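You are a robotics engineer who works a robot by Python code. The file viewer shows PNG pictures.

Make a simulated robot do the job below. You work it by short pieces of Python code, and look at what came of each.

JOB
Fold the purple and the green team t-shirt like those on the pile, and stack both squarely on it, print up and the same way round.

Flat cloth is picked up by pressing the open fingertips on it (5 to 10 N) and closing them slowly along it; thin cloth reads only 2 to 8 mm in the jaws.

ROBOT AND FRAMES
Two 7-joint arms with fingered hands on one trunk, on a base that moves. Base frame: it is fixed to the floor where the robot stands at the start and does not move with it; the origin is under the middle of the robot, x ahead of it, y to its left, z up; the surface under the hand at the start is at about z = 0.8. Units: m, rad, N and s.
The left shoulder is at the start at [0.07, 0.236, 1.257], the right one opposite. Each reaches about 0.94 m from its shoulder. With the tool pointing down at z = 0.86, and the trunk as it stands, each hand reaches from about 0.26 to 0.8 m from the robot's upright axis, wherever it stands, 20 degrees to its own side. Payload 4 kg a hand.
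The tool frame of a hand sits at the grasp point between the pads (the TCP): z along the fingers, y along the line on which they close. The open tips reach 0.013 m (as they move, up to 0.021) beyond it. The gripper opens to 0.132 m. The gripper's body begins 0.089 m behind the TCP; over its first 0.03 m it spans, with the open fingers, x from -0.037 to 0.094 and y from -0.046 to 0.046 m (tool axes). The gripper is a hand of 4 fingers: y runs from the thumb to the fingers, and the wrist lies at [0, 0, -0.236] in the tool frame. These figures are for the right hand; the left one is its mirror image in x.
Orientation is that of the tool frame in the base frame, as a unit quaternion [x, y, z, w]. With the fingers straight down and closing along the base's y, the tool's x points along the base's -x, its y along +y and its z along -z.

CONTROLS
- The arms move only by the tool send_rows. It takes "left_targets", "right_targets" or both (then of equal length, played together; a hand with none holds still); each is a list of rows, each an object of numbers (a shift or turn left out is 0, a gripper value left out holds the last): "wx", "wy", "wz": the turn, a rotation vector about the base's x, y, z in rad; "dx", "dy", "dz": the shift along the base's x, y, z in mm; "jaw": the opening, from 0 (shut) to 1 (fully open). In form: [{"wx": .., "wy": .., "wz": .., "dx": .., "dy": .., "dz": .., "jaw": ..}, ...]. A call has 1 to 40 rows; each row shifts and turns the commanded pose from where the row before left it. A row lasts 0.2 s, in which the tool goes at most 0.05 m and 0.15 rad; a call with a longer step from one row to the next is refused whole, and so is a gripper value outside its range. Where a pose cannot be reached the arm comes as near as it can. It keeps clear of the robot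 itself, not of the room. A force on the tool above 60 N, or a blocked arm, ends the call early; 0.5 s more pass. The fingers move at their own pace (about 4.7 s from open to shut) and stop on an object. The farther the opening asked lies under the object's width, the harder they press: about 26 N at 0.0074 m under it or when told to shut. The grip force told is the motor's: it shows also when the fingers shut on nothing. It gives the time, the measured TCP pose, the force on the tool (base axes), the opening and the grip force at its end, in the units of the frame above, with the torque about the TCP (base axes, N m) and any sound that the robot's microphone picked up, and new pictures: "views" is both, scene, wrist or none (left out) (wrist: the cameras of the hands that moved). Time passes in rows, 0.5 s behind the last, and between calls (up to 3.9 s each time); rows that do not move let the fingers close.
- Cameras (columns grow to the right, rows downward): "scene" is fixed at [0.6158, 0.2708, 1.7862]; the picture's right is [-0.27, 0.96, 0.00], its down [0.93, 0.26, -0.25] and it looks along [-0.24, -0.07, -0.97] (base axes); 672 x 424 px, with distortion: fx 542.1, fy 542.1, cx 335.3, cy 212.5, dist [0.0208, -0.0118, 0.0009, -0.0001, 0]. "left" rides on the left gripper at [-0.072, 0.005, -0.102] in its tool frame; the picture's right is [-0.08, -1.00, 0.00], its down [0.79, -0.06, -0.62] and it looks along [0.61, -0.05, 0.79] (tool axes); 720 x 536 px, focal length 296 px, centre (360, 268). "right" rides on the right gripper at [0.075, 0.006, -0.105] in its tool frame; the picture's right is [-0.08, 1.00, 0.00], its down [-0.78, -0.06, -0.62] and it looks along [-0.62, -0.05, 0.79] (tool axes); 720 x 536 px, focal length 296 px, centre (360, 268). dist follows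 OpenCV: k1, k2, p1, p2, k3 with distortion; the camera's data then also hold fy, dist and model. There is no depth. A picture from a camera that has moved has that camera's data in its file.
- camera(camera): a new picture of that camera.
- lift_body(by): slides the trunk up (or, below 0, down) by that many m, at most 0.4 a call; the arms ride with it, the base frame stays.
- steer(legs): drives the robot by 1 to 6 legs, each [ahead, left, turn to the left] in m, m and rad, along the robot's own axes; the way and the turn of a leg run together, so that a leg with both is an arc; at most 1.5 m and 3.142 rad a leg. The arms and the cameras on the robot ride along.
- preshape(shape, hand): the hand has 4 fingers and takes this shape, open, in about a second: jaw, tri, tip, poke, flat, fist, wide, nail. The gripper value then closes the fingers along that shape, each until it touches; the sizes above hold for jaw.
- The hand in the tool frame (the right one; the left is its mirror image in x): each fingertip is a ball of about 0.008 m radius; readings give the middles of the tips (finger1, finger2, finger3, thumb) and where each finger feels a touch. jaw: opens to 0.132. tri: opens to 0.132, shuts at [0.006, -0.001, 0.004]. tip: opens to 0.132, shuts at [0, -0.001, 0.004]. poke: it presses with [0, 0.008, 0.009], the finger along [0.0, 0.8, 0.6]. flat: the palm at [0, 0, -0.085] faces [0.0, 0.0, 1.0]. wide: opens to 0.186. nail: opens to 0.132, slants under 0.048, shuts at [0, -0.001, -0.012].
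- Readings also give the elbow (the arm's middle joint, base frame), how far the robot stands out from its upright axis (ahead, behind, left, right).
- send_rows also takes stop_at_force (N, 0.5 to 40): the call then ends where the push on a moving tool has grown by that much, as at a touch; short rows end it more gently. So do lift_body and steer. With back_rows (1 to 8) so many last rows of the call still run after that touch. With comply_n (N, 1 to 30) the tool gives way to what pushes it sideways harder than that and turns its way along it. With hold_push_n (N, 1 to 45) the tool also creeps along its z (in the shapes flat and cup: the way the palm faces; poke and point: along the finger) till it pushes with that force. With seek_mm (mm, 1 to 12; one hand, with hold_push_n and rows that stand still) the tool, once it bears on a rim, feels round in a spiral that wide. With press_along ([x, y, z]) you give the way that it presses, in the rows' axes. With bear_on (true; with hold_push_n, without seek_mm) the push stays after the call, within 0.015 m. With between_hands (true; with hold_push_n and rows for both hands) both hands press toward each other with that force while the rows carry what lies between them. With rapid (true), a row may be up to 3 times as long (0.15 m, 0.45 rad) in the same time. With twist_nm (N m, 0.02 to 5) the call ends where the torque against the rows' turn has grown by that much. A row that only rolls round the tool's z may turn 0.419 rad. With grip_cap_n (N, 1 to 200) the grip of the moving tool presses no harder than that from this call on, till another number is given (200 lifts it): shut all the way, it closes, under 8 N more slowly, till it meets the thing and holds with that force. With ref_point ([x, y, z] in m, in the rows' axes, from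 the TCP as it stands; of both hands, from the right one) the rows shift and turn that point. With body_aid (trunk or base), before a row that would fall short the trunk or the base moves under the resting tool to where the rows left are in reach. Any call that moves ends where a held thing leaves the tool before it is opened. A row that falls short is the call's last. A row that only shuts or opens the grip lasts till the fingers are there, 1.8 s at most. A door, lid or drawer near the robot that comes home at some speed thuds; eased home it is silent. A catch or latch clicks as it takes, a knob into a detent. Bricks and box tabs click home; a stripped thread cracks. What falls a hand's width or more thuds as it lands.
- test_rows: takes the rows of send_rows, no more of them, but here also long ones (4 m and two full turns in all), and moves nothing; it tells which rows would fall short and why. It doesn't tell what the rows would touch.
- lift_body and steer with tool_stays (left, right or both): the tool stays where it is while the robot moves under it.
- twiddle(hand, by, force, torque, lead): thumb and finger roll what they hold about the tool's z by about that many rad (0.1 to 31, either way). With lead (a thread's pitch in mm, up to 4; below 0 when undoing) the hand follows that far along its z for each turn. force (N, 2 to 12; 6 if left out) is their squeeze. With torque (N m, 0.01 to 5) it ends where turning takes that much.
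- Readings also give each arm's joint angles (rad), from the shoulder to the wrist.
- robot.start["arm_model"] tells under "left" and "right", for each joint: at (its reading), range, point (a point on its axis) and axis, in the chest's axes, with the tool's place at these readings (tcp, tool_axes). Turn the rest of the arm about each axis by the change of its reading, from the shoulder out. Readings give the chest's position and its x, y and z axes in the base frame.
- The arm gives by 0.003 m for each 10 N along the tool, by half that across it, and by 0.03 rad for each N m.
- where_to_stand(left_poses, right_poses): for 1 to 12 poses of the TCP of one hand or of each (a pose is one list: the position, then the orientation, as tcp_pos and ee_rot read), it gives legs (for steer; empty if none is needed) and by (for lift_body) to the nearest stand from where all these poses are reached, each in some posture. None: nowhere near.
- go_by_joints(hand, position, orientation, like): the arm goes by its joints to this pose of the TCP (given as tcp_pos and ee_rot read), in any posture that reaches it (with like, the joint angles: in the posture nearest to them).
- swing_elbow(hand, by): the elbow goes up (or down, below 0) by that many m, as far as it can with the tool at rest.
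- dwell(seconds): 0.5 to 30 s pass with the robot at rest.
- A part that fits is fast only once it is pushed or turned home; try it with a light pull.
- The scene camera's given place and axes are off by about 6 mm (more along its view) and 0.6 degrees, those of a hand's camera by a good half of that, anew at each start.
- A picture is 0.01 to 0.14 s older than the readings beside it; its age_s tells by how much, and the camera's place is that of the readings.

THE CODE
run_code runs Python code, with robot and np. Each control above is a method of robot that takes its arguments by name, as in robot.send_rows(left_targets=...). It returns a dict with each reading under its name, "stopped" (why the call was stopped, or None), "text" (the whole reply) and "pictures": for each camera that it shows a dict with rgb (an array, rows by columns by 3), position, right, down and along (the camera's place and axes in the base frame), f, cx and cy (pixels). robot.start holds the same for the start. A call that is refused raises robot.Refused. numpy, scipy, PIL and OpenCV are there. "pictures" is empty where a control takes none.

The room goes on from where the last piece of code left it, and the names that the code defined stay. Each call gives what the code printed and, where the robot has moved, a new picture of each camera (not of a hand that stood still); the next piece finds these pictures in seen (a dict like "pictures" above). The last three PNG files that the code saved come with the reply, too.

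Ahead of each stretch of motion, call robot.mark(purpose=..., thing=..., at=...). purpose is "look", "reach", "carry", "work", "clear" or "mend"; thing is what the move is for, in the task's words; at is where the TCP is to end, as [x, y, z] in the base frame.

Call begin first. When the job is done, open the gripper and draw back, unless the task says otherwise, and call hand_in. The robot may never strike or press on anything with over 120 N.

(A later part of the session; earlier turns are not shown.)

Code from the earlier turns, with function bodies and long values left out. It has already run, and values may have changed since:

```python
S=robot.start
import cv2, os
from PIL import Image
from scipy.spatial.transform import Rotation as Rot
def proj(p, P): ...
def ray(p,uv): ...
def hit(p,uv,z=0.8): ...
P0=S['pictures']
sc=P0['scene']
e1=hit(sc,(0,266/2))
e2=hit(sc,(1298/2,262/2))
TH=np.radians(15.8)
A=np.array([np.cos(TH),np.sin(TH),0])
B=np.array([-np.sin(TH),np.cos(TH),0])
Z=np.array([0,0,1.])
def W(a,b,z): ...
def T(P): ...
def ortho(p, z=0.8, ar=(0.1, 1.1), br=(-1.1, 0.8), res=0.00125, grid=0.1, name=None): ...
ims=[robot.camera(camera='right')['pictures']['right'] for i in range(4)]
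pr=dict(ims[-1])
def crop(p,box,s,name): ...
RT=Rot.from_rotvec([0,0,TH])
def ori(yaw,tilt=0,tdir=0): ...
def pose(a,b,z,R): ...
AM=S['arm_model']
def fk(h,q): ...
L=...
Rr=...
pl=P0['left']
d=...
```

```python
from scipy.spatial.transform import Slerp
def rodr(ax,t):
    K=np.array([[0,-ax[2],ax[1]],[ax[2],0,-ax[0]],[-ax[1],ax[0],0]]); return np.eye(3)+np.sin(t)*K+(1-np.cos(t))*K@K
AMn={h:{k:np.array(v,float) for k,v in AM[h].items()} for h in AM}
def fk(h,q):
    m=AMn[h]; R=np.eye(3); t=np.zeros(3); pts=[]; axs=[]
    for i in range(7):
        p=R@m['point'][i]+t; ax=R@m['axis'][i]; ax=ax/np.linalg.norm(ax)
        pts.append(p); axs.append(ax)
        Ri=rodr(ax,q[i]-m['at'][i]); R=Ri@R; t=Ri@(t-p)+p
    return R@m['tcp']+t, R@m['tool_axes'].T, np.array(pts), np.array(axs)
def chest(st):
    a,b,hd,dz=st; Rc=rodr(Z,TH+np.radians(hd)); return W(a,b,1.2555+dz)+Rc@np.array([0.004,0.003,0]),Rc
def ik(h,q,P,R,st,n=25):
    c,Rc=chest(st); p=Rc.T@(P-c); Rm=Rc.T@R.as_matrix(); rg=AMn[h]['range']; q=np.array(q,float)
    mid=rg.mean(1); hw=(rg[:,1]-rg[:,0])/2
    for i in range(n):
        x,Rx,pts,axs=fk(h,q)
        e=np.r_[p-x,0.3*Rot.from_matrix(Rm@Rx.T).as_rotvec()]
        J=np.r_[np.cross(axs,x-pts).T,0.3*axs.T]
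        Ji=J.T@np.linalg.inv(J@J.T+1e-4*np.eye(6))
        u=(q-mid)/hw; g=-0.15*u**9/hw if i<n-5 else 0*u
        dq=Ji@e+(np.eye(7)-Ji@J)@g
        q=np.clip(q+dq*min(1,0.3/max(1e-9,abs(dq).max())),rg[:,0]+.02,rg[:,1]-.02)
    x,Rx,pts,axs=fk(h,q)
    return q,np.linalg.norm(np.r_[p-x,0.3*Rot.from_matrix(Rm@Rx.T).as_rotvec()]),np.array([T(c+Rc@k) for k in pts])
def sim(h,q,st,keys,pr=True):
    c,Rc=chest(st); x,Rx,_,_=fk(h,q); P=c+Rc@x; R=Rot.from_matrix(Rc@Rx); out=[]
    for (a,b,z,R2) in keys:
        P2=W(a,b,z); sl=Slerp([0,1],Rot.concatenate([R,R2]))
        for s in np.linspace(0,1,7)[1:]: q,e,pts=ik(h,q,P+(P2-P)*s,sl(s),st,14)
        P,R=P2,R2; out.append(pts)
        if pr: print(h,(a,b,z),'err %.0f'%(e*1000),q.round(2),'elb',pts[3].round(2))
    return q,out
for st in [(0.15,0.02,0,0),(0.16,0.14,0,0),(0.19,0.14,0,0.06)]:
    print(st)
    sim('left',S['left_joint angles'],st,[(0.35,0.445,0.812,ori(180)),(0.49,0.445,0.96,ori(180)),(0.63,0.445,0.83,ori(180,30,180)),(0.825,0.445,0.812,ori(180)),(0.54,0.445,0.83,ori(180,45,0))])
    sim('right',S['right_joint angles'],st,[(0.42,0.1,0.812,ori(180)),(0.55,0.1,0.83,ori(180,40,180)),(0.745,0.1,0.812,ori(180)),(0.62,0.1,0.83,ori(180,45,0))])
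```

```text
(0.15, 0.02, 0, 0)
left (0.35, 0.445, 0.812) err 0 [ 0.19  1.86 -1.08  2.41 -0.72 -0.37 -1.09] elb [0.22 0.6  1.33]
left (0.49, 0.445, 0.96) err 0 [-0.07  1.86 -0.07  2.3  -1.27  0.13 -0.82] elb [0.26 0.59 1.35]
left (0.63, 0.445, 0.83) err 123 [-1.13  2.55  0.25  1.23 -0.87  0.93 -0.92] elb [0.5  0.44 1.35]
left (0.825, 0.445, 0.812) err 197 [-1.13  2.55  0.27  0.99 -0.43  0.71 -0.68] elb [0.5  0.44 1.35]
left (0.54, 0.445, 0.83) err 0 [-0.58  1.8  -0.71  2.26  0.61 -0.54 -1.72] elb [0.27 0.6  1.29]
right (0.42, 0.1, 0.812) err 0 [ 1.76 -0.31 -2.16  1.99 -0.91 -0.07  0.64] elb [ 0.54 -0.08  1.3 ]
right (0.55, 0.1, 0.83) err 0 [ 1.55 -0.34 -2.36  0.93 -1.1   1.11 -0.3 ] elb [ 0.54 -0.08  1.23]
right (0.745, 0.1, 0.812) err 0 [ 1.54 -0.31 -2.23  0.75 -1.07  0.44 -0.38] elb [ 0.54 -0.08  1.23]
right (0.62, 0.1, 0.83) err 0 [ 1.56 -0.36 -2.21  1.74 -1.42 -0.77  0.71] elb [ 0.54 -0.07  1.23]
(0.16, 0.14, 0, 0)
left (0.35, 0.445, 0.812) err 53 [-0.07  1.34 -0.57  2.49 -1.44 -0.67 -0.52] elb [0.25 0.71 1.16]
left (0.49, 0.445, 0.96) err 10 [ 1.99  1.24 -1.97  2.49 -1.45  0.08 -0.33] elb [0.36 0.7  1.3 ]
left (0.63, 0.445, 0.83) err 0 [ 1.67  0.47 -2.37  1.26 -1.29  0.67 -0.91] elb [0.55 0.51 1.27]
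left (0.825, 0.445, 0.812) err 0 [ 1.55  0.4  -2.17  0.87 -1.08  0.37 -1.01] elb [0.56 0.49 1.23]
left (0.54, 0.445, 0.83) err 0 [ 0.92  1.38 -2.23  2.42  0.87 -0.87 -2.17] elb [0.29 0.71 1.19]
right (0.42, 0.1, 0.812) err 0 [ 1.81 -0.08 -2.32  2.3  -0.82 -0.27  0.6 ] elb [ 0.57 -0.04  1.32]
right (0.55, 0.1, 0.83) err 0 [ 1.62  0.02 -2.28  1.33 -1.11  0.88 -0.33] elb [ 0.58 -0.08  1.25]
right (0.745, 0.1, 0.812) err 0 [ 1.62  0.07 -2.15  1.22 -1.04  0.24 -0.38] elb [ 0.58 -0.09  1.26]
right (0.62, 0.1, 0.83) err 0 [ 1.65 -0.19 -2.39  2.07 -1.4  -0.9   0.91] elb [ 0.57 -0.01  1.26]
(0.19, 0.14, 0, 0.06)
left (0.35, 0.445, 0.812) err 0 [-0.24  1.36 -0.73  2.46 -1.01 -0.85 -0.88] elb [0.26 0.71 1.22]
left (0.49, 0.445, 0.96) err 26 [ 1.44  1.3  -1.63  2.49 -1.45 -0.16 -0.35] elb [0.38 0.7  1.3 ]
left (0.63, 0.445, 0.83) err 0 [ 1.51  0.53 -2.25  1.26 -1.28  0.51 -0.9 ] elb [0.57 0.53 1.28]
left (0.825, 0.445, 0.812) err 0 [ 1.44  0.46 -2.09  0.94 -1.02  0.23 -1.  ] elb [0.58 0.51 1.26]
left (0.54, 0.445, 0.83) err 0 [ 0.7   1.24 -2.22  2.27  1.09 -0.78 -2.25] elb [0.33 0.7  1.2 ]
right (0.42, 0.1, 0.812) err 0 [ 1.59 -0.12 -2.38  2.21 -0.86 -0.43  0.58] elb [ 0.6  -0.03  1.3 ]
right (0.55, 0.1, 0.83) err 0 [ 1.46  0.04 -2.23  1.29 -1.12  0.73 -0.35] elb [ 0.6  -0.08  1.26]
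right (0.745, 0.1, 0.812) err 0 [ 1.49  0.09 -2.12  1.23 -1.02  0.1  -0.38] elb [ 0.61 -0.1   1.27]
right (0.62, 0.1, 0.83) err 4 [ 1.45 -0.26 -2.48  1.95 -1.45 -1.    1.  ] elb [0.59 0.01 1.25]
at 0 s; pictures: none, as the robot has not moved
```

```python
qL0=[2.2,1.0,-2.2,2.1,-0.8,0.3,-0.6]
for st in [(0.15,0.02,0,0.05),(0.15,0.04,8,0.05),(0.17,0.04,12,0.03),(0.17,0.05,10,0.0)]:
    print(st)
    sim('left',qL0,st,[(0.35,0.445,0.92,ori(180)),(0.35,0.445,0.812,ori(180)),(0.40,0.445,0.90,ori(180,8,180)),(0.63,0.445,0.83,ori(180,40,180)),(0.825,0.445,0.812,ori(180)),(0.54,0.445,0.83,ori(180,45,0))])
    sim('right',S['right_joint angles'],st,[(0.42,0.1,0.812,ori(180)),(0.55,0.1,0.83,ori(180,40,180)),(0.745,0.1,0.812,ori(180)),(0.62,0.1,0.83,ori(180,45,0))])
```

```text
(0.15, 0.02, 0, 0.05)
left (0.35, 0.445, 0.92) err 10 [ 1.55  1.96 -1.91  2.49 -1.36 -0.28 -1.04] elb [0.12 0.59 1.3 ]
left (0.35, 0.445, 0.812) err 0 [ 1.19  1.73 -2.06  2.29 -0.82 -0.47 -1.22] elb [0.19 0.6  1.3 ]
left (0.4, 0.445, 0.9) err 0 [ 1.25  1.63 -1.65  2.3  -1.37 -0.16 -0.92] elb [0.23 0.6  1.3 ]
left (0.63, 0.445, 0.83) err 271 [ 1.56  0.24 -2.55  0.78 -1.15  1.34 -1.28] elb [0.56 0.32 1.28]
left (0.825, 0.445, 0.812) err 0 [ 1.35  0.31 -2.52  0.33 -0.84  0.81 -1.12] elb [0.54 0.34 1.21]
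left (0.54, 0.445, 0.83) err 0 [ 0.84  1.57 -2.07  2.13  0.51 -0.5  -1.83] elb [0.23 0.6  1.28]
right (0.42, 0.1, 0.812) err 0 [ 1.59 -0.3  -2.22  1.88 -0.94 -0.16  0.55] elb [ 0.55 -0.09  1.29]
right (0.55, 0.1, 0.83) err 14 [ 1.42 -0.38 -2.49  0.76 -1.06  1.15 -0.34] elb [ 0.53 -0.07  1.24]
right (0.745, 0.1, 0.812) err 3 [ 1.41 -0.38 -2.34  0.57 -1.01  0.48 -0.41] elb [ 0.53 -0.06  1.23]
right (0.62, 0.1, 0.83) err 0 [ 1.33 -0.27 -2.16  1.6  -1.43 -0.97  0.53] elb [ 0.54 -0.1   1.21]
(0.15, 0.04, 8, 0.05)
left (0.35, 0.445, 0.92) err 10 [ 1.82  1.64 -2.16  2.49 -1.38 -0.28 -0.86] elb [0.15 0.63 1.29]
left (0.35, 0.445, 0.812) err 0 [ 1.3   1.48 -2.07  2.28 -0.95 -0.49 -1.06] elb [0.19 0.63 1.28]
left (0.4, 0.445, 0.9) err 0 [ 1.55  1.34 -1.93  2.27 -1.39 -0.14 -0.8 ] elb [0.25 0.63 1.29]
left (0.63, 0.445, 0.83) err 333 [ 1.64  0.05 -2.55  0.84 -0.87  1.45 -1.03] elb [0.53 0.33 1.31]
left (0.825, 0.445, 0.812) err 164 [ 1.35  0.09 -2.55  0.23 -0.42  1.08 -0.65] elb [0.52 0.34 1.2 ]
left (0.54, 0.445, 0.83) err 0 [ 0.98  1.41 -2.08  2.13  0.37 -0.59 -1.83] elb [0.2  0.63 1.25]
right (0.42, 0.1, 0.812) err 0 [ 1.65 -0.19 -2.3   2.03 -0.85 -0.23  0.67] elb [ 0.57 -0.05  1.31]
right (0.55, 0.1, 0.83) err 0 [ 1.46 -0.07 -2.27  1.07 -1.09  0.89 -0.28] elb [ 0.58 -0.09  1.25]
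right (0.745, 0.1, 0.812) err 0 [ 1.48 -0.03 -2.15  0.98 -1.03  0.23 -0.34] elb [ 0.59 -0.1   1.26]
right (0.62, 0.1, 0.83) err 0 [ 1.46 -0.25 -2.34  1.76 -1.43 -0.86  0.86] elb [ 0.56 -0.03  1.25]
(0.17, 0.04, 12, 0.03)
left (0.35, 0.445, 0.92) err 31 [ 1.91  1.59 -2.17  2.49 -1.43 -0.21 -0.82] elb [0.14 0.63 1.28]
left (0.35, 0.445, 0.812) err 0 [ 1.38  1.45 -2.08  2.33 -1.04 -0.48 -1.03] elb [0.18 0.63 1.26]
left (0.4, 0.445, 0.9) err 0 [ 1.7   1.28 -2.03  2.32 -1.4  -0.09 -0.77] elb [0.25 0.63 1.29]
left (0.63, 0.445, 0.83) err 311 [ 1.67 -0.03 -2.55  0.87 -0.96  1.43 -1.09] elb [0.54 0.33 1.3 ]
left (0.825, 0.445, 0.812) err 117 [ 1.4   0.02 -2.55  0.3  -0.64  1.   -0.85] elb [0.52 0.35 1.2 ]
left (0.54, 0.445, 0.83) err 0 [ 1.04  1.42 -2.07  2.19  0.29 -0.6  -1.85] elb [0.18 0.63 1.23]
right (0.42, 0.1, 0.812) err 0 [ 1.7  -0.19 -2.28  2.14 -0.86 -0.25  0.82] elb [ 0.6  -0.02  1.31]
right (0.55, 0.1, 0.83) err 0 [ 1.52  0.11 -2.2   1.34 -1.02  0.78 -0.12] elb [ 0.63 -0.12  1.25]
right (0.745, 0.1, 0.812) err 0 [ 1.56  0.13 -2.14  1.25 -1.03  0.16 -0.2 ] elb [ 0.63 -0.12  1.26]
right (0.62, 0.1, 0.83) err 0 [ 1.58 -0.36 -2.44  1.9  -1.45 -0.71  1.13] elb [0.57 0.03 1.27]
(0.17, 0.05, 10, 0.0)
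left (0.35, 0.445, 0.92) err 79 [ 1.92  1.66 -2.01  2.49 -1.45 -0.1  -0.75] elb [0.14 0.64 1.24]
left (0.35, 0.445, 0.812) err 0 [ 1.4   1.53 -2.01  2.44 -1.15 -0.46 -0.94] elb [0.18 0.64 1.24]
left (0.4, 0.445, 0.9) err 4 [ 1.84  1.33 -2.06  2.4  -1.45 -0.02 -0.7 ] elb [0.25 0.64 1.27]
left (0.63, 0.445, 0.83) err 266 [ 1.69  0.01 -2.55  0.9  -1.15  1.37 -1.23] elb [0.54 0.34 1.27]
left (0.825, 0.445, 0.812) err 0 [ 1.46  0.08 -2.54  0.37 -0.94  0.82 -1.12] elb [0.53 0.36 1.19]
left (0.54, 0.445, 0.83) err 0 [ 1.05  1.51 -2.04  2.3   0.25 -0.64 -1.84] elb [0.17 0.64 1.22]
right (0.42, 0.1, 0.812) err 0 [ 1.8  -0.19 -2.24  2.21 -0.85 -0.2   0.84] elb [ 0.59 -0.02  1.31]
right (0.55, 0.1, 0.83) err 0 [ 1.59  0.1  -2.21  1.4  -1.01  0.82 -0.1 ] elb [ 0.63 -0.12  1.25]
right (0.745, 0.1, 0.812) err 0 [ 1.63  0.12 -2.15  1.29 -1.03  0.21 -0.18] elb [ 0.63 -0.12  1.26]
right (0.62, 0.1, 0.83) err 0 [ 1.68 -0.37 -2.4   1.99 -1.44 -0.67  1.15] elb [0.57 0.03 1.27]
at 0 s; pictures: none, as the robot has not moved
```

```python
st0=(0,0,-15.8,0)
Ph=np.array([0.31,0.395,0.91]); Rh=RT.inv()*ori(180)
q,e,pts=ik('left',[2.2,1.0,-2.2,2.3,-0.8,0.0,-0.6],Ph,Rh,st0,60); print(q.round(2),e,pts[3].round(2))
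q0=np.array(S['left_joint angles']); c,Rc=chest(st0)
for s in np.linspace(0,1,11):
    x,Rx,p,_=fk('left',q0+(q-q0)*s); print(round(s,1),T(c+Rc@x).round(2),T(c+Rc@p[3]).round(2),T(c+Rc@p[5]).round(2))
qlike=q
```

```text
[ 1.91  1.57 -2.05  2.39 -1.45 -0.09 -0.76] 0.013964765861770824 [0.26 0.53 1.25]
0.0 [0.53 0.42 1.12] [0.23 0.42 1.51] [0.53 0.42 1.35]
0.1 [0.49 0.46 1.1 ] [0.19 0.46 1.49] [0.48 0.47 1.33]
0.2 [0.46 0.48 1.06] [0.16 0.49 1.46] [0.45 0.49 1.3 ]
0.3 [0.43 0.47 1.02] [0.14 0.52 1.42] [0.42 0.5  1.26]
0.4 [0.41 0.45 0.98] [0.13 0.54 1.38] [0.41 0.49 1.22]
0.5 [0.4  0.42 0.95] [0.14 0.55 1.34] [0.41 0.47 1.18]
0.6 [0.39 0.38 0.93] [0.15 0.55 1.3 ] [0.41 0.43 1.16]
0.7 [0.39 0.34 0.91] [0.17 0.55 1.27] [0.41 0.4  1.14]
0.8 [0.4  0.31 0.9 ] [0.2  0.55 1.25] [0.41 0.36 1.14]
0.9 [0.4  0.29 0.9 ] [0.23 0.54 1.25] [0.41 0.32 1.14]
1.0 [0.41 0.29 0.91] [0.26 0.53 1.25] [0.41 0.29 1.15]
at 0 s; pictures: none, as the robot has not moved
```

```python
for h in('left','right'):
    x,Rx,p,ax=fk(h,np.zeros(7)); print(h,x.round(3),'\n',Rx.round(2),'\n',p.round(3),'\n',ax.round(2))
import scipy; print(scipy.__version__)
```

```text
left [ 0.069  0.235 -0.941] 
 [[-0.  1.  0.]
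 [ 1.  0.  0.]
 [ 0.  0. -1.]] 
 [[ 0.067  0.16   0.001]
 [ 0.067  0.233  0.001]
 [ 0.067  0.233 -0.103]
 [ 0.099  0.234 -0.346]
 [ 0.068  0.234 -0.627]
 [ 0.068  0.234 -0.705]
 [ 0.069  0.235 -0.76 ]] 
 [[ 0. -1. -0.]
 [ 1.  0.  0.]
 [-0. -0.  1.]
 [ 0. -1. -0.]
 [ 1.  0.  0.]
 [ 0. -1. -0.]
 [-0. -0.  1.]]
right [ 0.069 -0.236 -0.943] 
 [[-0.  1.  0.]
 [ 1.  0.  0.]
 [ 0.  0. -1.]] 
 [[ 0.067 -0.165  0.   ]
 [ 0.067 -0.238 -0.   ]
 [ 0.067 -0.238 -0.104]
 [ 0.099 -0.237 -0.347]
 [ 0.068 -0.237 -0.628]
 [ 0.068 -0.237 -0.706]
 [ 0.069 -0.237 -0.761]] 
 [[ 0. -1. -0.]
 [-1.  0. -0.]
 [ 0.  0. -1.]
 [ 0. -1. -0.]
 [-1. -0. -0.]
 [ 0. -1. -0.]
 [ 0.  0. -1.]]
1.16.1
at 0 s; pictures: none, as the robot has not moved
```

```python
qL0=[2.3,0.7,-2.2,2.1,-0.8,0.3,-0.6]
for st in [(0.06,0.07,10,0.0),(0.06,0.10,5,0.0),(0.08,0.10,15,0.0)]:
    print(st)
    sim('left',qL0,st,[(0.38,0.445,0.89,ori(180)),(0.35,0.445,0.812,ori(180)),(0.40,0.445,0.89,ori(180,4,180)),(0.485,0.445,0.93,ori(180,8,180)),(0.62,0.445,0.83,ori(180,15,180))])
    sim('right',S['right_joint angles'],st,[(0.42,0.1,0.9,ori(180)),(0.42,0.1,0.812,ori(180)),(0.55,0.1,0.83,ori(180,35,180))])
```

```text
(0.06, 0.07, 10, 0.0)
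left (0.38, 0.445, 0.89) err 0 [ 1.95  1.12 -2.24  2.27 -1.22 -0.07 -0.66] elb [0.2  0.64 1.3 ]
left (0.35, 0.445, 0.812) err 0 [ 1.59  1.17 -2.11  2.22 -1.14 -0.29 -0.76] elb [0.19 0.65 1.25]
left (0.4, 0.445, 0.89) err 0 [ 1.84  1.05 -2.11  2.14 -1.29  0.01 -0.69] elb [0.23 0.63 1.29]
left (0.485, 0.445, 0.93) err 0 [ 1.97  0.77 -2.22  1.82 -1.26  0.3  -0.78] elb [0.3  0.58 1.34]
left (0.62, 0.445, 0.83) err 0 [ 1.57  0.18 -2.4   0.7  -1.26  0.72 -1.21] elb [0.42 0.42 1.24]
right (0.42, 0.1, 0.9) err 0 [ 2.08  0.07 -2.25  2.19 -0.78  0.1   0.58] elb [ 0.48 -0.1   1.41]
right (0.42, 0.1, 0.812) err 0 [ 1.7   0.14 -2.18  2.05 -0.98 -0.13  0.43] elb [ 0.52 -0.11  1.28]
right (0.55, 0.1, 0.83) err 0 [ 1.58 -0.03 -2.35  0.95 -1.18  1.01 -0.46] elb [ 0.51 -0.06  1.24]
(0.06, 0.1, 5, 0.0)
left (0.38, 0.445, 0.89) err 0 [ 1.96  1.18 -2.25  2.36 -1.25 -0.12 -0.55] elb [0.23 0.67 1.3 ]
left (0.35, 0.445, 0.812) err 0 [ 1.57  1.23 -2.12  2.31 -1.15 -0.35 -0.65] elb [0.22 0.67 1.24]
left (0.4, 0.445, 0.89) err 0 [ 1.84  1.12 -2.1   2.24 -1.31 -0.02 -0.58] elb [0.26 0.66 1.29]
left (0.485, 0.445, 0.93) err 0 [ 2.    0.87 -2.22  1.93 -1.27  0.26 -0.68] elb [0.32 0.61 1.34]
left (0.62, 0.445, 0.83) err 0 [ 1.63  0.36 -2.3   0.96 -1.24  0.57 -1.07] elb [0.43 0.47 1.26]
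right (0.42, 0.1, 0.9) err 0 [ 2.09  0.07 -2.26  2.19 -0.77  0.1   0.5 ] elb [ 0.46 -0.1   1.41]
right (0.42, 0.1, 0.812) err 0 [ 1.71  0.14 -2.18  2.05 -0.98 -0.13  0.34] elb [ 0.5  -0.12  1.29]
right (0.55, 0.1, 0.83) err 0 [ 1.58 -0.13 -2.43  0.88 -1.19  1.08 -0.54] elb [ 0.49 -0.03  1.23]
(0.08, 0.1, 15, 0.0)
left (0.38, 0.445, 0.89) err 0 [ 1.92  0.93 -2.21  2.3  -1.17 -0.08 -0.54] elb [0.23 0.66 1.32]
left (0.35, 0.445, 0.812) err 0 [ 1.59  0.98 -2.12  2.25 -1.13 -0.31 -0.64] elb [0.22 0.67 1.25]
left (0.4, 0.445, 0.89) err 0 [ 1.83  0.87 -2.1   2.18 -1.25  0.02 -0.58] elb [0.25 0.65 1.31]
left (0.485, 0.445, 0.93) err 0 [ 1.95  0.63 -2.17  1.85 -1.22  0.31 -0.69] elb [0.31 0.6  1.35]
left (0.62, 0.445, 0.83) err 0 [ 1.59  0.07 -2.38  0.77 -1.24  0.7  -1.13] elb [0.42 0.44 1.24]
right (0.42, 0.1, 0.9) err 0 [ 2.07  0.23 -2.27  2.37 -0.84 -0.02  0.65] elb [ 0.52 -0.08  1.4 ]
right (0.42, 0.1, 0.812) err 0 [ 1.67  0.31 -2.19  2.22 -1.03 -0.26  0.5 ] elb [ 0.56 -0.1   1.27]
right (0.55, 0.1, 0.83) err 0 [ 1.6   0.28 -2.2   1.28 -1.18  0.78 -0.36] elb [ 0.56 -0.09  1.25]
at 0 s; pictures: none, as the robot has not moved
```

```python
ST=dict(S)
def upd(r,show=True):
    for k,v in r.items():
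        if k not in('pictures',): ST[k]=v
    if show: rep(r)
    return r
def stand():
    x,y,h=ST['robot x, y, heading']; t=T([x,y,0]); return (t[0],t[1],np.degrees(h-TH),ST['chest position'][2]-1.2555)
def cur(h): return np.array(ST[h+'_tcp_pos']),Rot.from_quat(ST[h+'_ee_rot'])
def rep(r):
    print('t',r.get('t'),'stopped:',r.get('stopped'),'stand',np.round(stand(),3))
    for h in('left','right'):
        P,R=cur(h); M=(RT.inv()*R).as_matrix()
        print(' ',h,T(P).round(4),'yaw %.0f'%np.degrees(np.arctan2(M[1,1],M[0,1])),'z',M[:,2].round(2),'F',T(ST[h+'_wrist_force']).round(1),'w',ST[h+'_width'],'g',ST[h+'_grasp_force'],'q',np.round(ST[h+'_joint angles'],2),'elb',T(ST[h+'_elbow']).round(2))
def leg(s0,s1):
    h0=np.radians(s0[2]); th=np.radians(s1[2]-s0[2]); d=np.array([s1[0]-s0[0],s1[1]-s0[1]])
    d=np.array([[np.cos(h0),np.sin(h0)],[-np.sin(h0),np.cos(h0)]])@d
    if abs(th)>1e-4:
        V=np.array([[np.sin(th),-(1-np.cos(th))],[1-np.cos(th),np.sin(th)]])/th; d=np.linalg.solve(V,d)
    return [float(d[0]),float(d[1]),float(th)]
S1=(0.07,0.07,8,0)
c1,R1=chest(S1); c0,R0=chest(st0)
Ph=c0+R0@R1.T@(W(0.39,0.445,0.90)-c1); Rh=Rot.from_matrix(R0@R1.T)*ori(180)
q,e,pts=ik('left',qL0,Ph,Rh,st0,60); print(Ph,q.round(2),e)
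robot.mark(purpose='reach',thing='purple t-shirt, near sleeve',at=[float(v) for v in W(0.35,0.445,0.815)])
r=upd(robot.go_by_joints(hand='left',position=Ph.tolist(),orientation=Rh.as_quat().tolist(),like=q.tolist()))
print(r['text'])
```

```text
[0.36907569 0.32681513 0.9       ] [ 1.95  1.19 -2.2   2.3  -1.28 -0.07 -0.66] 4.994430261336964e-16
t 5.4 stopped: None stand [-0.0000e+00  0.0000e+00 -1.5857e+01  2.0000e-03]
  left [0.4446 0.2137 0.9   ] yaw 156 z [-0. -0. -1.] F [-0.1  0.2  0.2] w 0.1318 g 0.1 q [ 1.89  1.21 -2.11  2.3  -1.32 -0.08 -0.66] elb [0.36 0.47 1.29]
  right [ 0.4063 -0.07    1.1286] yaw 75 z [ 0. -0. -1.] F [0.2 0.  0.1] w 0.132 g 0.1 q [ 2.54  0.04 -2.05  1.91 -0.82  0.78  1.92] elb [ 0.21 -0.29  1.54]
t: 5.4
left_tcp_pos: [0.3696, 0.3267, 0.9]
left_ee_rot: [-0.657, 0.754, -0.001, -0.002]
left_wrist_force: [-0.2, 0.2, 0.2]
left_wrist_torque: [-0.05, -0.03, 0.0]
left_width: 0.1318
left_grasp_force: 0.1
left_shape: jaw
left_fingertips: [[-0.0233, 0.0745, 0.0045], [-0.0005, 0.0742, 0.0046], [0.0228, 0.0736, 0.0055], [0.0006, -0.0764, 0.0036]]
left_joint angles: [1.892, 1.211, -2.112, 2.304, -1.316, -0.075, -0.656]
left_elbow: [0.215, 0.551, 1.2889]
right_tcp_pos: [0.41, 0.0433, 1.1286]
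right_ee_rot: [-0.003, 1.0, -0.002, 0.001]
right_wrist_force: [0.2, 0.1, 0.1]
right_wrist_torque: [-0.02, 0.02, 0.0]
right_width: 0.132
right_grasp_force: 0.1
right_shape: jaw
right_fingertips: [[0.0228, 0.0738, 0.004], [0.0, 0.0735, 0.0056], [-0.0235, 0.0746, 0.0048], [0.0003, -0.0747, 0.0042]]
right_joint angles: [2.545, 0.044, -2.054, 1.908, -0.815, 0.778, 1.923]
right_elbow: [0.278, -0.2229, 1.5371]
trunk travel left (down, up): [-0.736, 0.204]
robot x, y, heading: [-0.0005, 0.0002, -0.001]
stands out: [0.46, 0.29, 0.63, 0.3]
chest position: [0.0036, 0.0021, 1.2572]
chest axes: [[1.0, 0.0, -0.0028], [0.0, 1.0, -0.0016], [0.0028, 0.0016, 1.0]]
at 5 s; pictures: scene, left
```

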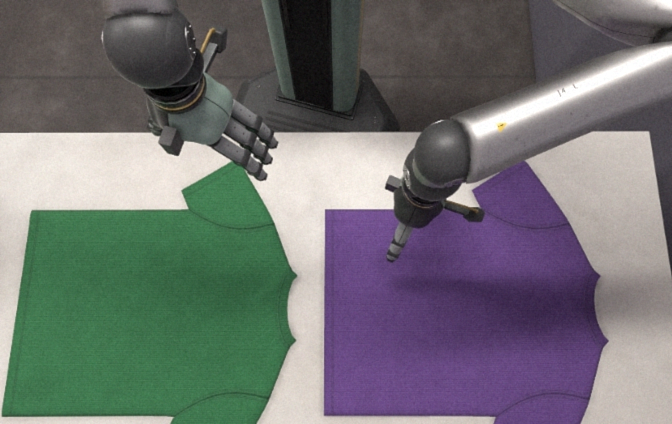

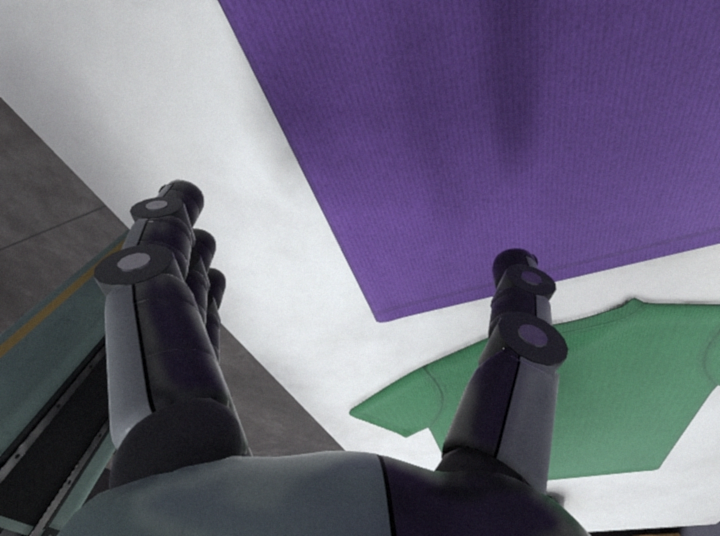

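```python
print('hem corner',T(hit(seen['left'],(377,322))))
HIST=[dict(seen)]
r=upd(robot.steer(legs=[leg(stand(),S1)]))
print(ST['stands out'])
```

```text
hem corner [0.40959396 0.06283784 0.8       ]
t 7.2 stopped: None stand [7.20e-02 6.90e-02 7.92e+00 2.00e-03]
  left [0.3908 0.4409 0.9012] yaw 180 z [-0. -0. -1.] F [-0.1 -0.1  0. ] w 0.1318 g 0.0 q [ 1.89  1.21 -2.11  2.31 -1.32 -0.08 -0.65] elb [0.21 0.64 1.29]
  right [0.4699 0.1659 1.1299] yaw 98 z [ 0. -0. -1.] F [ 0.3 -0.2  0. ] w 0.132 g 0.0 q [ 2.55  0.04 -2.05  1.91 -0.82  0.78  1.92] elb [ 0.38 -0.11  1.54]
[0.46, 0.29, 0.63, 0.31]
at 7 s; pictures: scene, right, left
```

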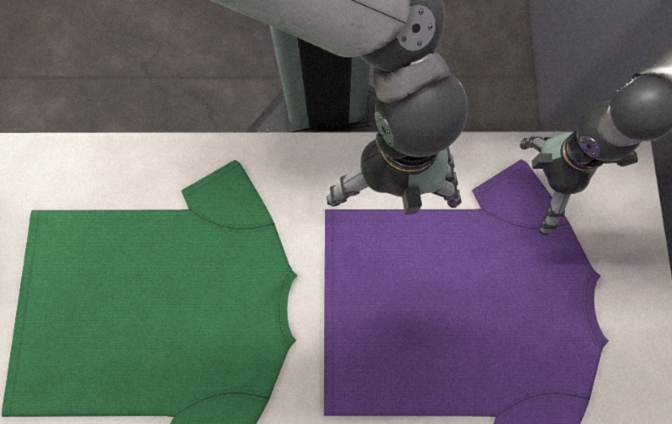

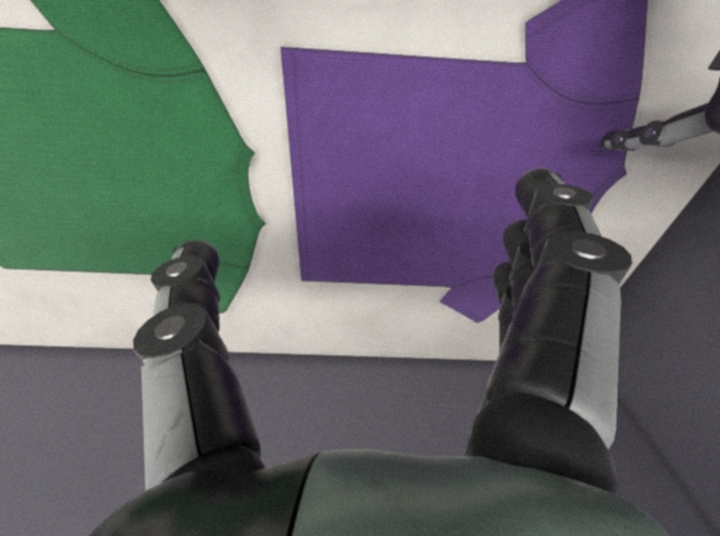

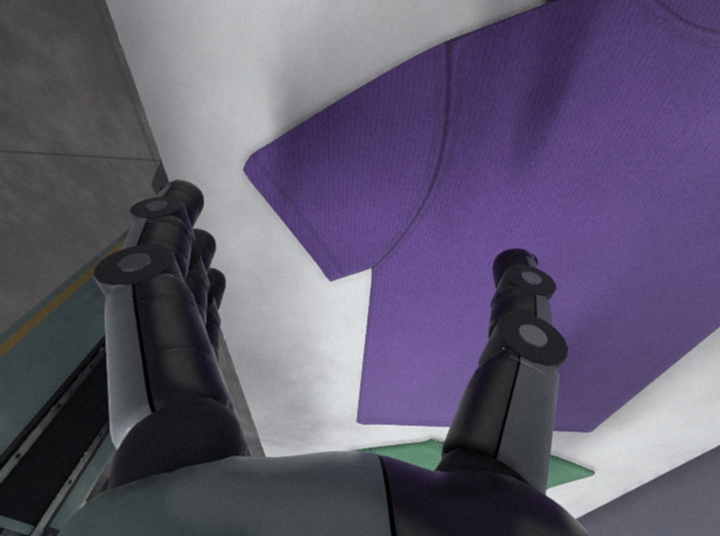

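```python
HIST.append(dict(seen))
for z in (0.8,0.803,0.806):
    print(z)
    print(' L tip',T(hit(seen['left'],(244,167),z)).round(4),'low',T(hit(seen['left'],(331,281),z)).round(4),'pit',T(hit(seen['left'],(372,268),z)).round(4),'hem',T(hit(seen['left'],(357,422),z)).round(4),'hem0',T(hit(HIST[0]['left'],(377,322),z)).round(4))
    print(' R hem',T(hit(seen['right'],(281,47),z)).round(4),'far',T(hit(seen['right'],(301,280),z)).round(4),'pit',T(hit(seen['right'],(526,63),z)).round(4),'fpit',T(hit(seen['right'],(451,287),z)).round(4),'ftip',T(hit(seen['right'],(479,323),z)).round(4))
ortho(seen['left'],z=0.803,ar=(0.25,0.6),br=(0.25,0.6),res=0.0004,grid=0.05,name='c1.png')
crop(seen['left'],(220,20,520,300),4,'c2.png')
```

```text
0.8
 L tip [0.3115 0.4378 0.8   ] low [0.3724 0.3392 0.8   ] pit [0.4077 0.3568 0.8   ] hem [0.4142 0.0689 0.8   ] hem0 [0.4096 0.0628 0.8   ]
 R hem [0.4121 0.0682 0.8   ] far [0.7734 0.0696 0.8   ] pit [0.4094 0.362  0.8   ] fpit [0.7729 0.363  0.8   ] ftip [0.8731 0.4505 0.8   ]
0.803
 L tip [0.3126 0.439  0.803 ] low [0.3726 0.3418 0.803 ] pit [0.4073 0.3591 0.803 ] hem [0.4138 0.0755 0.803 ] hem0 [0.4105 0.0661 0.803 ]
 R hem [0.412  0.0689 0.803 ] far [0.7708 0.0703 0.803 ] pit [0.4093 0.3606 0.803 ] fpit [0.7703 0.3616 0.803 ] ftip [0.8698 0.4485 0.803 ]
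0.806
 L tip [0.3137 0.4401 0.806 ] low [0.3728 0.3444 0.806 ] pit [0.407  0.3614 0.806 ] hem [0.4134 0.0821 0.806 ] hem0 [0.4114 0.0694 0.806 ]
 R hem [0.4119 0.0695 0.806 ] far [0.7682 0.0709 0.806 ] pit [0.4092 0.3593 0.806 ] fpit [0.7677 0.3602 0.806 ] ftip [0.8664 0.4465 0.806 ]
at 7 s; pictures: c1.png, c2.png
```

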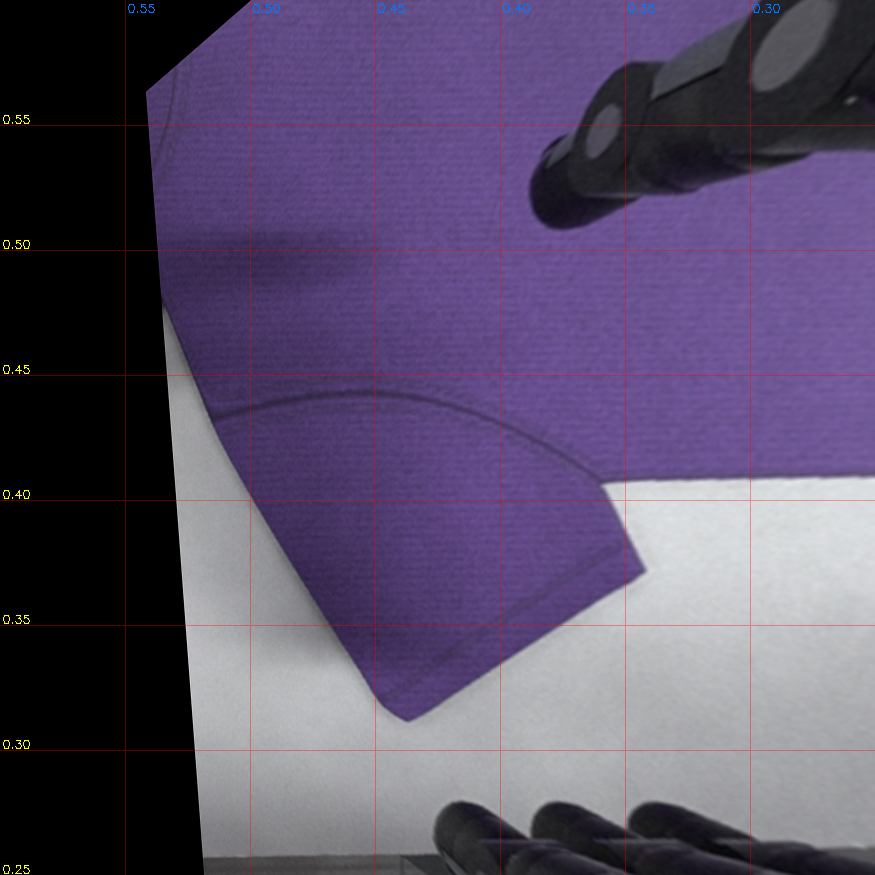

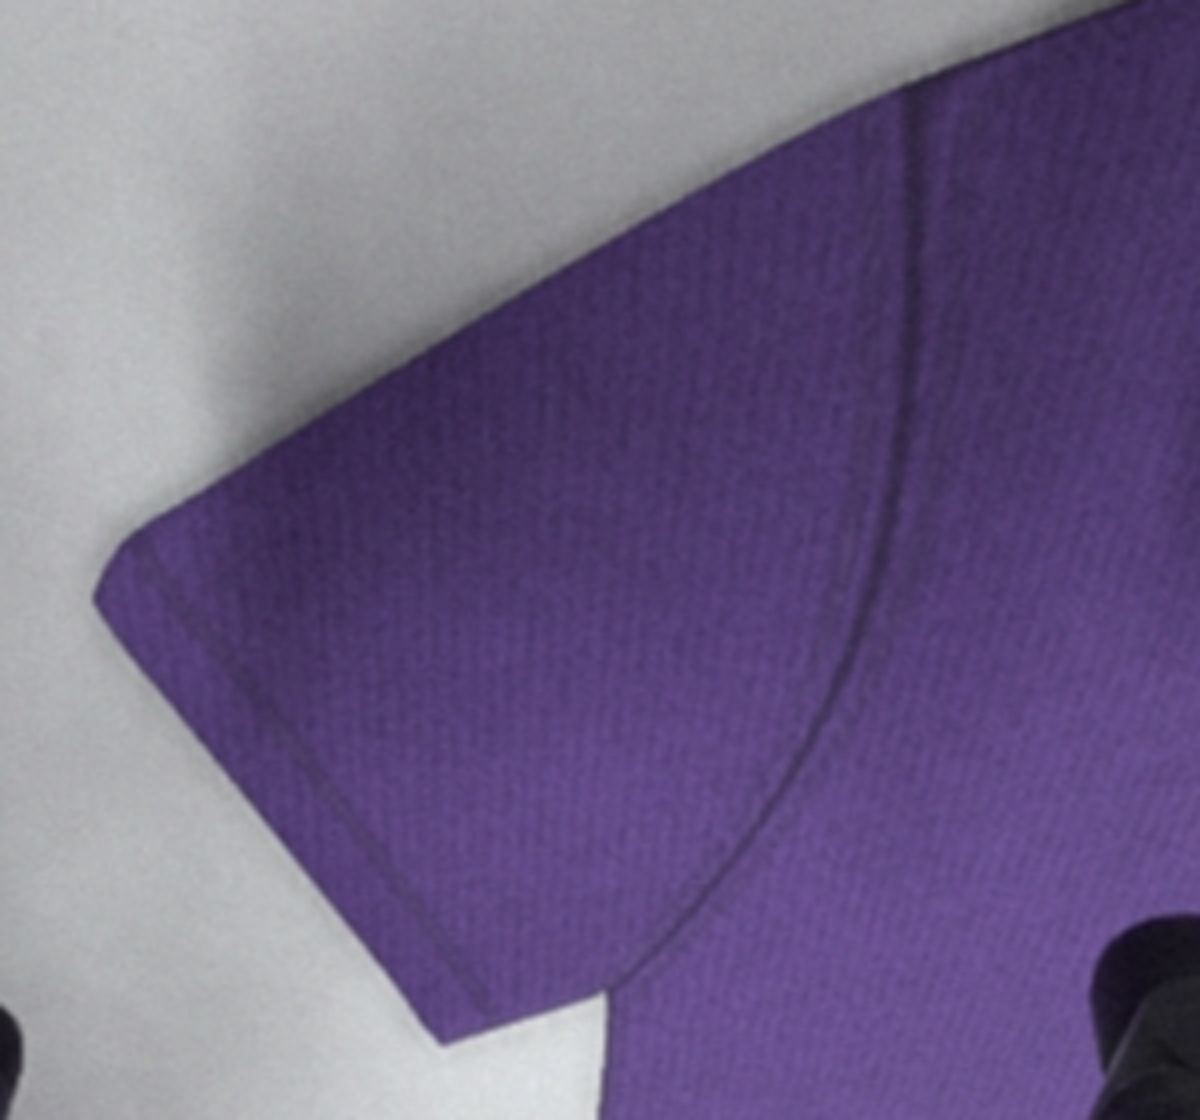

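```python
from scipy.interpolate import PchipInterpolator, CubicSpline
JAW={'left':1.0,'right':1.0}
def ease(s): return 0.5*s+0.5*(3*s*s-2*s**3)
def path(h,keys,n,jaw=None,jr=(0,1),ts=None,start=None):
    """keys: list of (a,b,z,R or None); smooth path from the present pose; gives list of (P,R,jaw)"""
    P,R=start or cur(h); Ps=[T(P)]; Rs=[R]
    for k in keys: Ps.append(np.array(k[:3],float)); Rs.append(k[3] if len(k)>3 and k[3] is not None else Rs[-1])
    Ps=np.array(Ps)
    if ts is None:
        d=[max(np.linalg.norm(Ps[i+1]-Ps[i]),0.25*(Rs[i+1]*Rs[i].inv()).magnitude(),1e-4) for i in range(len(keys))]
        ts=np.r_[0,np.cumsum(d)]/sum(d)
    ts=np.array(ts,float); ts[-1]=1
    f=PchipInterpolator(ts,Ps); sl=Slerp(ts,Rot.concatenate(Rs)); out=[]
    for i in range(1,n+1):
        s=min(1,ease(i/n)); out.append((W(*f(s)),sl(s),jaw if (jaw is not None and i/n>jr[0]) else None))
    return out
def rows(h,pl,start=None):
    P,R=start or cur(h); out=[]
    for P2,R2,j in pl:
        d=(P2-P)*1000; w=(R2*R.inv()).as_rotvec()
        r=dict(dx=float(d[0]),dy=float(d[1]),dz=float(d[2]),wx=float(w[0]),wy=float(w[1]),wz=float(w[2]))
        if j is not None: r['jaw']=float(j)
        out.append(r); P,R=P2,R2
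    return out
def row(da=0,db=0,dz=0,jaw=None):
    d=W(da,db,dz)*1000; r=dict(dx=float(d[0]),dy=float(d[1]),dz=float(d[2]))
    if jaw is not None: r['jaw']=float(jaw)
    return r
def send(L=None,R=None,test=False,show=True,**kw):
    a={}
    if L is not None: a['left_targets']=L if isinstance(L[0],dict) else rows('left',L)
    if R is not None: a['right_targets']=R if isinstance(R[0],dict) else rows('right',R)
    if test:
        r=robot.test_rows(**a); print('TEST',r['text']); return r
    return upd(robot.send_rows(**a,**kw),show)
def mark(p,thing,a,b,z): robot.mark(purpose=p,thing=thing,at=[float(v) for v in W(a,b,z)])
mark('reach','purple t-shirt, near sleeve',0.3525,0.437,0.815)
r=send(L=path('left',[(0.356,0.437,0.85,ori(180)),(0.3525,0.437,0.830,ori(180))],14,jaw=0.34))
print(ST['left_fingertips'])
r=send(L=[row(dz=-0.003)]*8,stop_at_force=3)
print(r['text'])
```

```text
t 10.3 stopped: None stand [7.20e-02 6.90e-02 7.92e+00 3.00e-03]
  left [0.3527 0.4395 0.8288] yaw 180 z [-0. -0. -1.] F [0.  0.  0.3] w 0.0444 g 0.0 q [ 1.66  1.25 -2.14  2.3  -1.18 -0.3  -0.72] elb [0.2  0.65 1.25]
  right [0.4708 0.1686 1.1295] yaw 98 z [ 0. -0. -1.] F [-0.1 -0.2 -0.1] w 0.132 g 0.0 q [ 2.54  0.04 -2.05  1.91 -0.82  0.78  1.92] elb [ 0.38 -0.11  1.54]
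[[-0.0233, 0.0294, 0.0047], [0.0001, 0.0305, 0.0054], [0.0228, 0.0307, 0.0059], [-0.0004, -0.0321, 0.0035]]
t 12.1 stopped: stopped in row 6 (left hand): the force on the tool changed by as much as was asked; the commanded pose now lies on the row's line, as far along as the tool got stand [7.20e-02 6.90e-02 7.92e+00 3.00e-03]
  left [0.3529 0.4392 0.8169] yaw 180 z [-0. -0. -1.] F [-0.4  0.1  2.1] w 0.0448 g 0.1 q [ 1.62  1.24 -2.14  2.28 -1.15 -0.32 -0.74] elb [0.2  0.65 1.25]
  right [0.4708 0.1685 1.1292] yaw 98 z [ 0. -0. -1.] F [ 0.   0.  -0.2] w 0.132 g 0.0 q [ 2.54  0.04 -2.05  1.91 -0.82  0.78  1.92] elb [ 0.38 -0.11  1.54]
t: 12.1
left_tcp_pos: [0.22, 0.5187, 0.8169]
left_ee_rot: [0.797, -0.604, 0.001, 0.002]
left_wrist_force: [-0.4, 0.0, 2.1]
left_wrist_torque: [-0.01, -0.04, 0.01]
left_width: 0.0448
left_grasp_force: 0.1
left_shape: jaw
left_fingertips: [[-0.0233, 0.0294, 0.0047], [0.0001, 0.0305, 0.0054], [0.0228, 0.0307, 0.0059], [-0.0004, -0.0321, 0.0035]]
left_joint angles: [1.623, 1.236, -2.143, 2.283, -1.147, -0.318, -0.737]
left_elbow: [0.0181, 0.679, 1.2491]
right_tcp_pos: [0.4071, 0.2903, 1.1292]
right_ee_rot: [-0.207, 0.978, -0.001, 0.001]
right_wrist_force: [0.0, 0.0, -0.2]
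right_wrist_torque: [0.0, 0.0, 0.0]
right_width: 0.132
right_grasp_force: 0.0
right_shape: jaw
right_fingertips: [[0.0228, 0.0738, 0.004], [0.0, 0.0735, 0.0056], [-0.0235, 0.0746, 0.0048], [0.0003, -0.0747, 0.0042]]
right_joint angles: [2.543, 0.044, -2.054, 1.908, -0.815, 0.777, 1.923]
right_elbow: [0.3919, -0.0059, 1.5379]
left joints allow a turn about the tool's z of: [2.269, -3.665]
trunk travel left (down, up): [-0.738, 0.202]
robot x, y, heading: [0.0504, 0.0863, 0.414]
stands out: [0.46, 0.29, 0.63, 0.3]
chest position: [0.0507, 0.0895, 1.2585]
chest axes: [[0.9163, 0.4004, -0.0027], [-0.4004, 0.9163, -0.0016], [0.0018, 0.0025, 1.0]]
stopped in row 6 (left hand): the force on the tool changed by as much as was asked; the commanded pose now lies on the row's line, as far along as the tool got
at 12 s; pictures: scene, left
```

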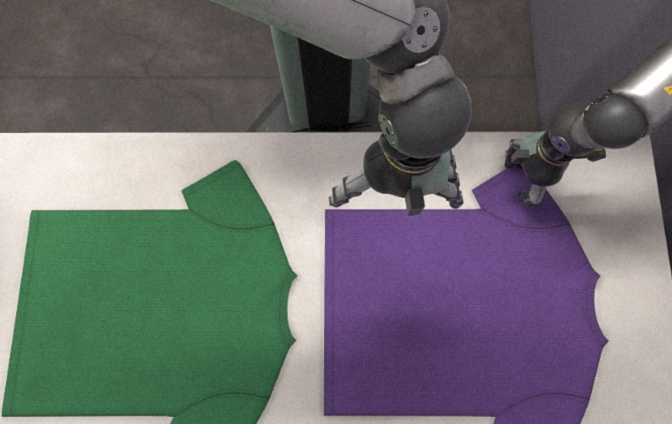

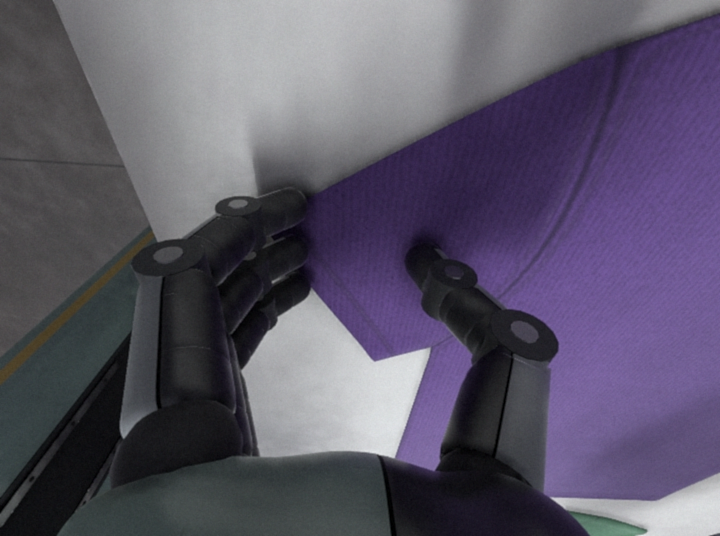

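```python
def rot_row(r,deg,tdir):
    d=np.array([np.cos(np.radians(tdir)),np.sin(np.radians(tdir)),0]); w=W(*(np.cross([0,0,-1.],d)*np.radians(deg)))
    r=dict(r); r.update(wx=float(w[0]),wy=float(w[1]),wz=float(w[2])); return r
mark('work','purple t-shirt, near sleeve',0.372,0.439,0.815)
n=9
Lr=[rot_row(row(),0.9,180)]*2+[row()]*2+[row(da=0.020/n,jaw=0.34*(1-(i+1)/n)) for i in range(n)]+[row(jaw=0)]*2
r=send(L=Lr,hold_push_n=7)
print(r['text'])
```

```text
t 15.6 stopped: None stand [7.20e-02 6.90e-02 7.92e+00 3.00e-03]
  left [0.3722 0.4381 0.8152] yaw 180 z [-0.04 -0.   -1.  ] F [-1.   0.4  9.9] w 0.0046 g 25.7 q [ 1.62  1.17 -2.12  2.2  -1.16 -0.25 -0.73] elb [0.23 0.64 1.25]
  right [0.4705 0.1682 1.1295] yaw 98 z [ 0. -0. -1.] F [ 0.   0.  -0.1] w 0.132 g 0.1 q [ 2.54  0.04 -2.05  1.91 -0.82  0.78  1.92] elb [ 0.38 -0.11  1.54]
t: 15.6
left_tcp_pos: [0.2388, 0.5229, 0.8152]
left_ee_rot: [0.797, -0.604, -0.01, 0.016]
left_wrist_force: [-1.1, 0.1, 9.9]
left_mean force: [-1.34, -0.05, 9.48]
left_wrist_torque: [-0.04, 0.1, 0.0]
left_width: 0.0046
left_grasp_force: 25.7
left_shape: jaw
left_fingertips: [[-0.0222, -0.0016, 0.0004], [0.0008, 0.0137, 0.0041], [0.0233, -0.0005, -0.0003], [0.0002, -0.0014, -0.0006]]
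left_joint angles: [1.616, 1.166, -2.121, 2.203, -1.161, -0.248, -0.731]
left_elbow: [0.0432, 0.678, 1.25]
right_tcp_pos: [0.4069, 0.2899, 1.1295]
right_ee_rot: [-0.207, 0.978, -0.001, 0.001]
right_wrist_force: [0.0, 0.0, -0.1]
right_mean force: [0.01, -0.02, -0.04]
right_wrist_torque: [-0.01, 0.0, 0.0]
right_width: 0.132
right_grasp_force: 0.1
right_shape: jaw
right_fingertips: [[0.0228, 0.0738, 0.004], [0.0, 0.0735, 0.0056], [-0.0235, 0.0746, 0.0048], [0.0003, -0.0747, 0.0042]]
right_joint angles: [2.543, 0.042, -2.054, 1.906, -0.815, 0.777, 1.923]
right_elbow: [0.3919, -0.0059, 1.5379]
left joints allow a turn about the tool's z of: [2.269, -3.665]
trunk travel left (down, up): [-0.738, 0.202]
robot x, y, heading: [0.0504, 0.0863, 0.414]
stands out: [0.46, 0.29, 0.62, 0.31]
chest position: [0.0505, 0.0888, 1.2584]
chest axes: [[0.9163, 0.4004, -0.0021], [-0.4004, 0.9163, -0.0011], [0.0015, 0.0019, 1.0]]
at 16 s; pictures: scene, left
```

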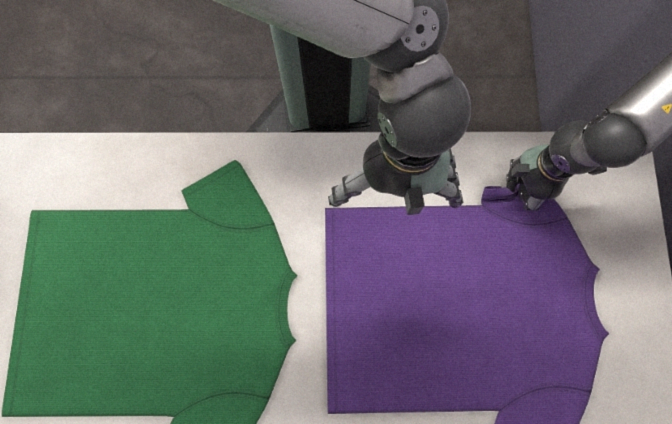

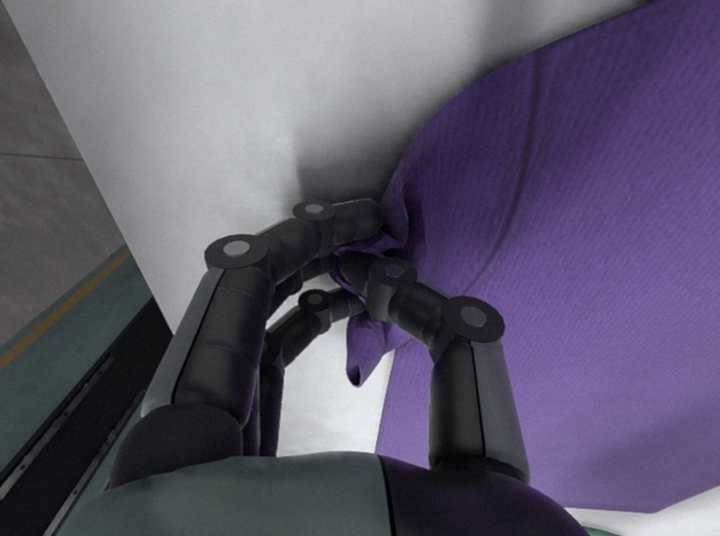

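```python
HIST.append(dict(seen))
def scn(p=None):
    p=dict(p or seen['scene']); p['position']=np.array(p['position'])+W(0.005,-0.004,-0.004); return p
crop(seen['left'],(280,130,500,420),4,'c1.png')
ortho(scn(),z=0.802,ar=(0.25,0.9),br=(0.0,0.7),res=0.0007,grid=0.05,name='c2.png')
p=robot.camera(camera='right')['pictures']['right']
ortho(p,z=0.802,ar=(0.25,0.9),br=(0.0,0.7),res=0.0007,grid=0.05,name='c3.png')
```

```text
at 16 s; pictures: c1.png, c2.png, c3.png
```

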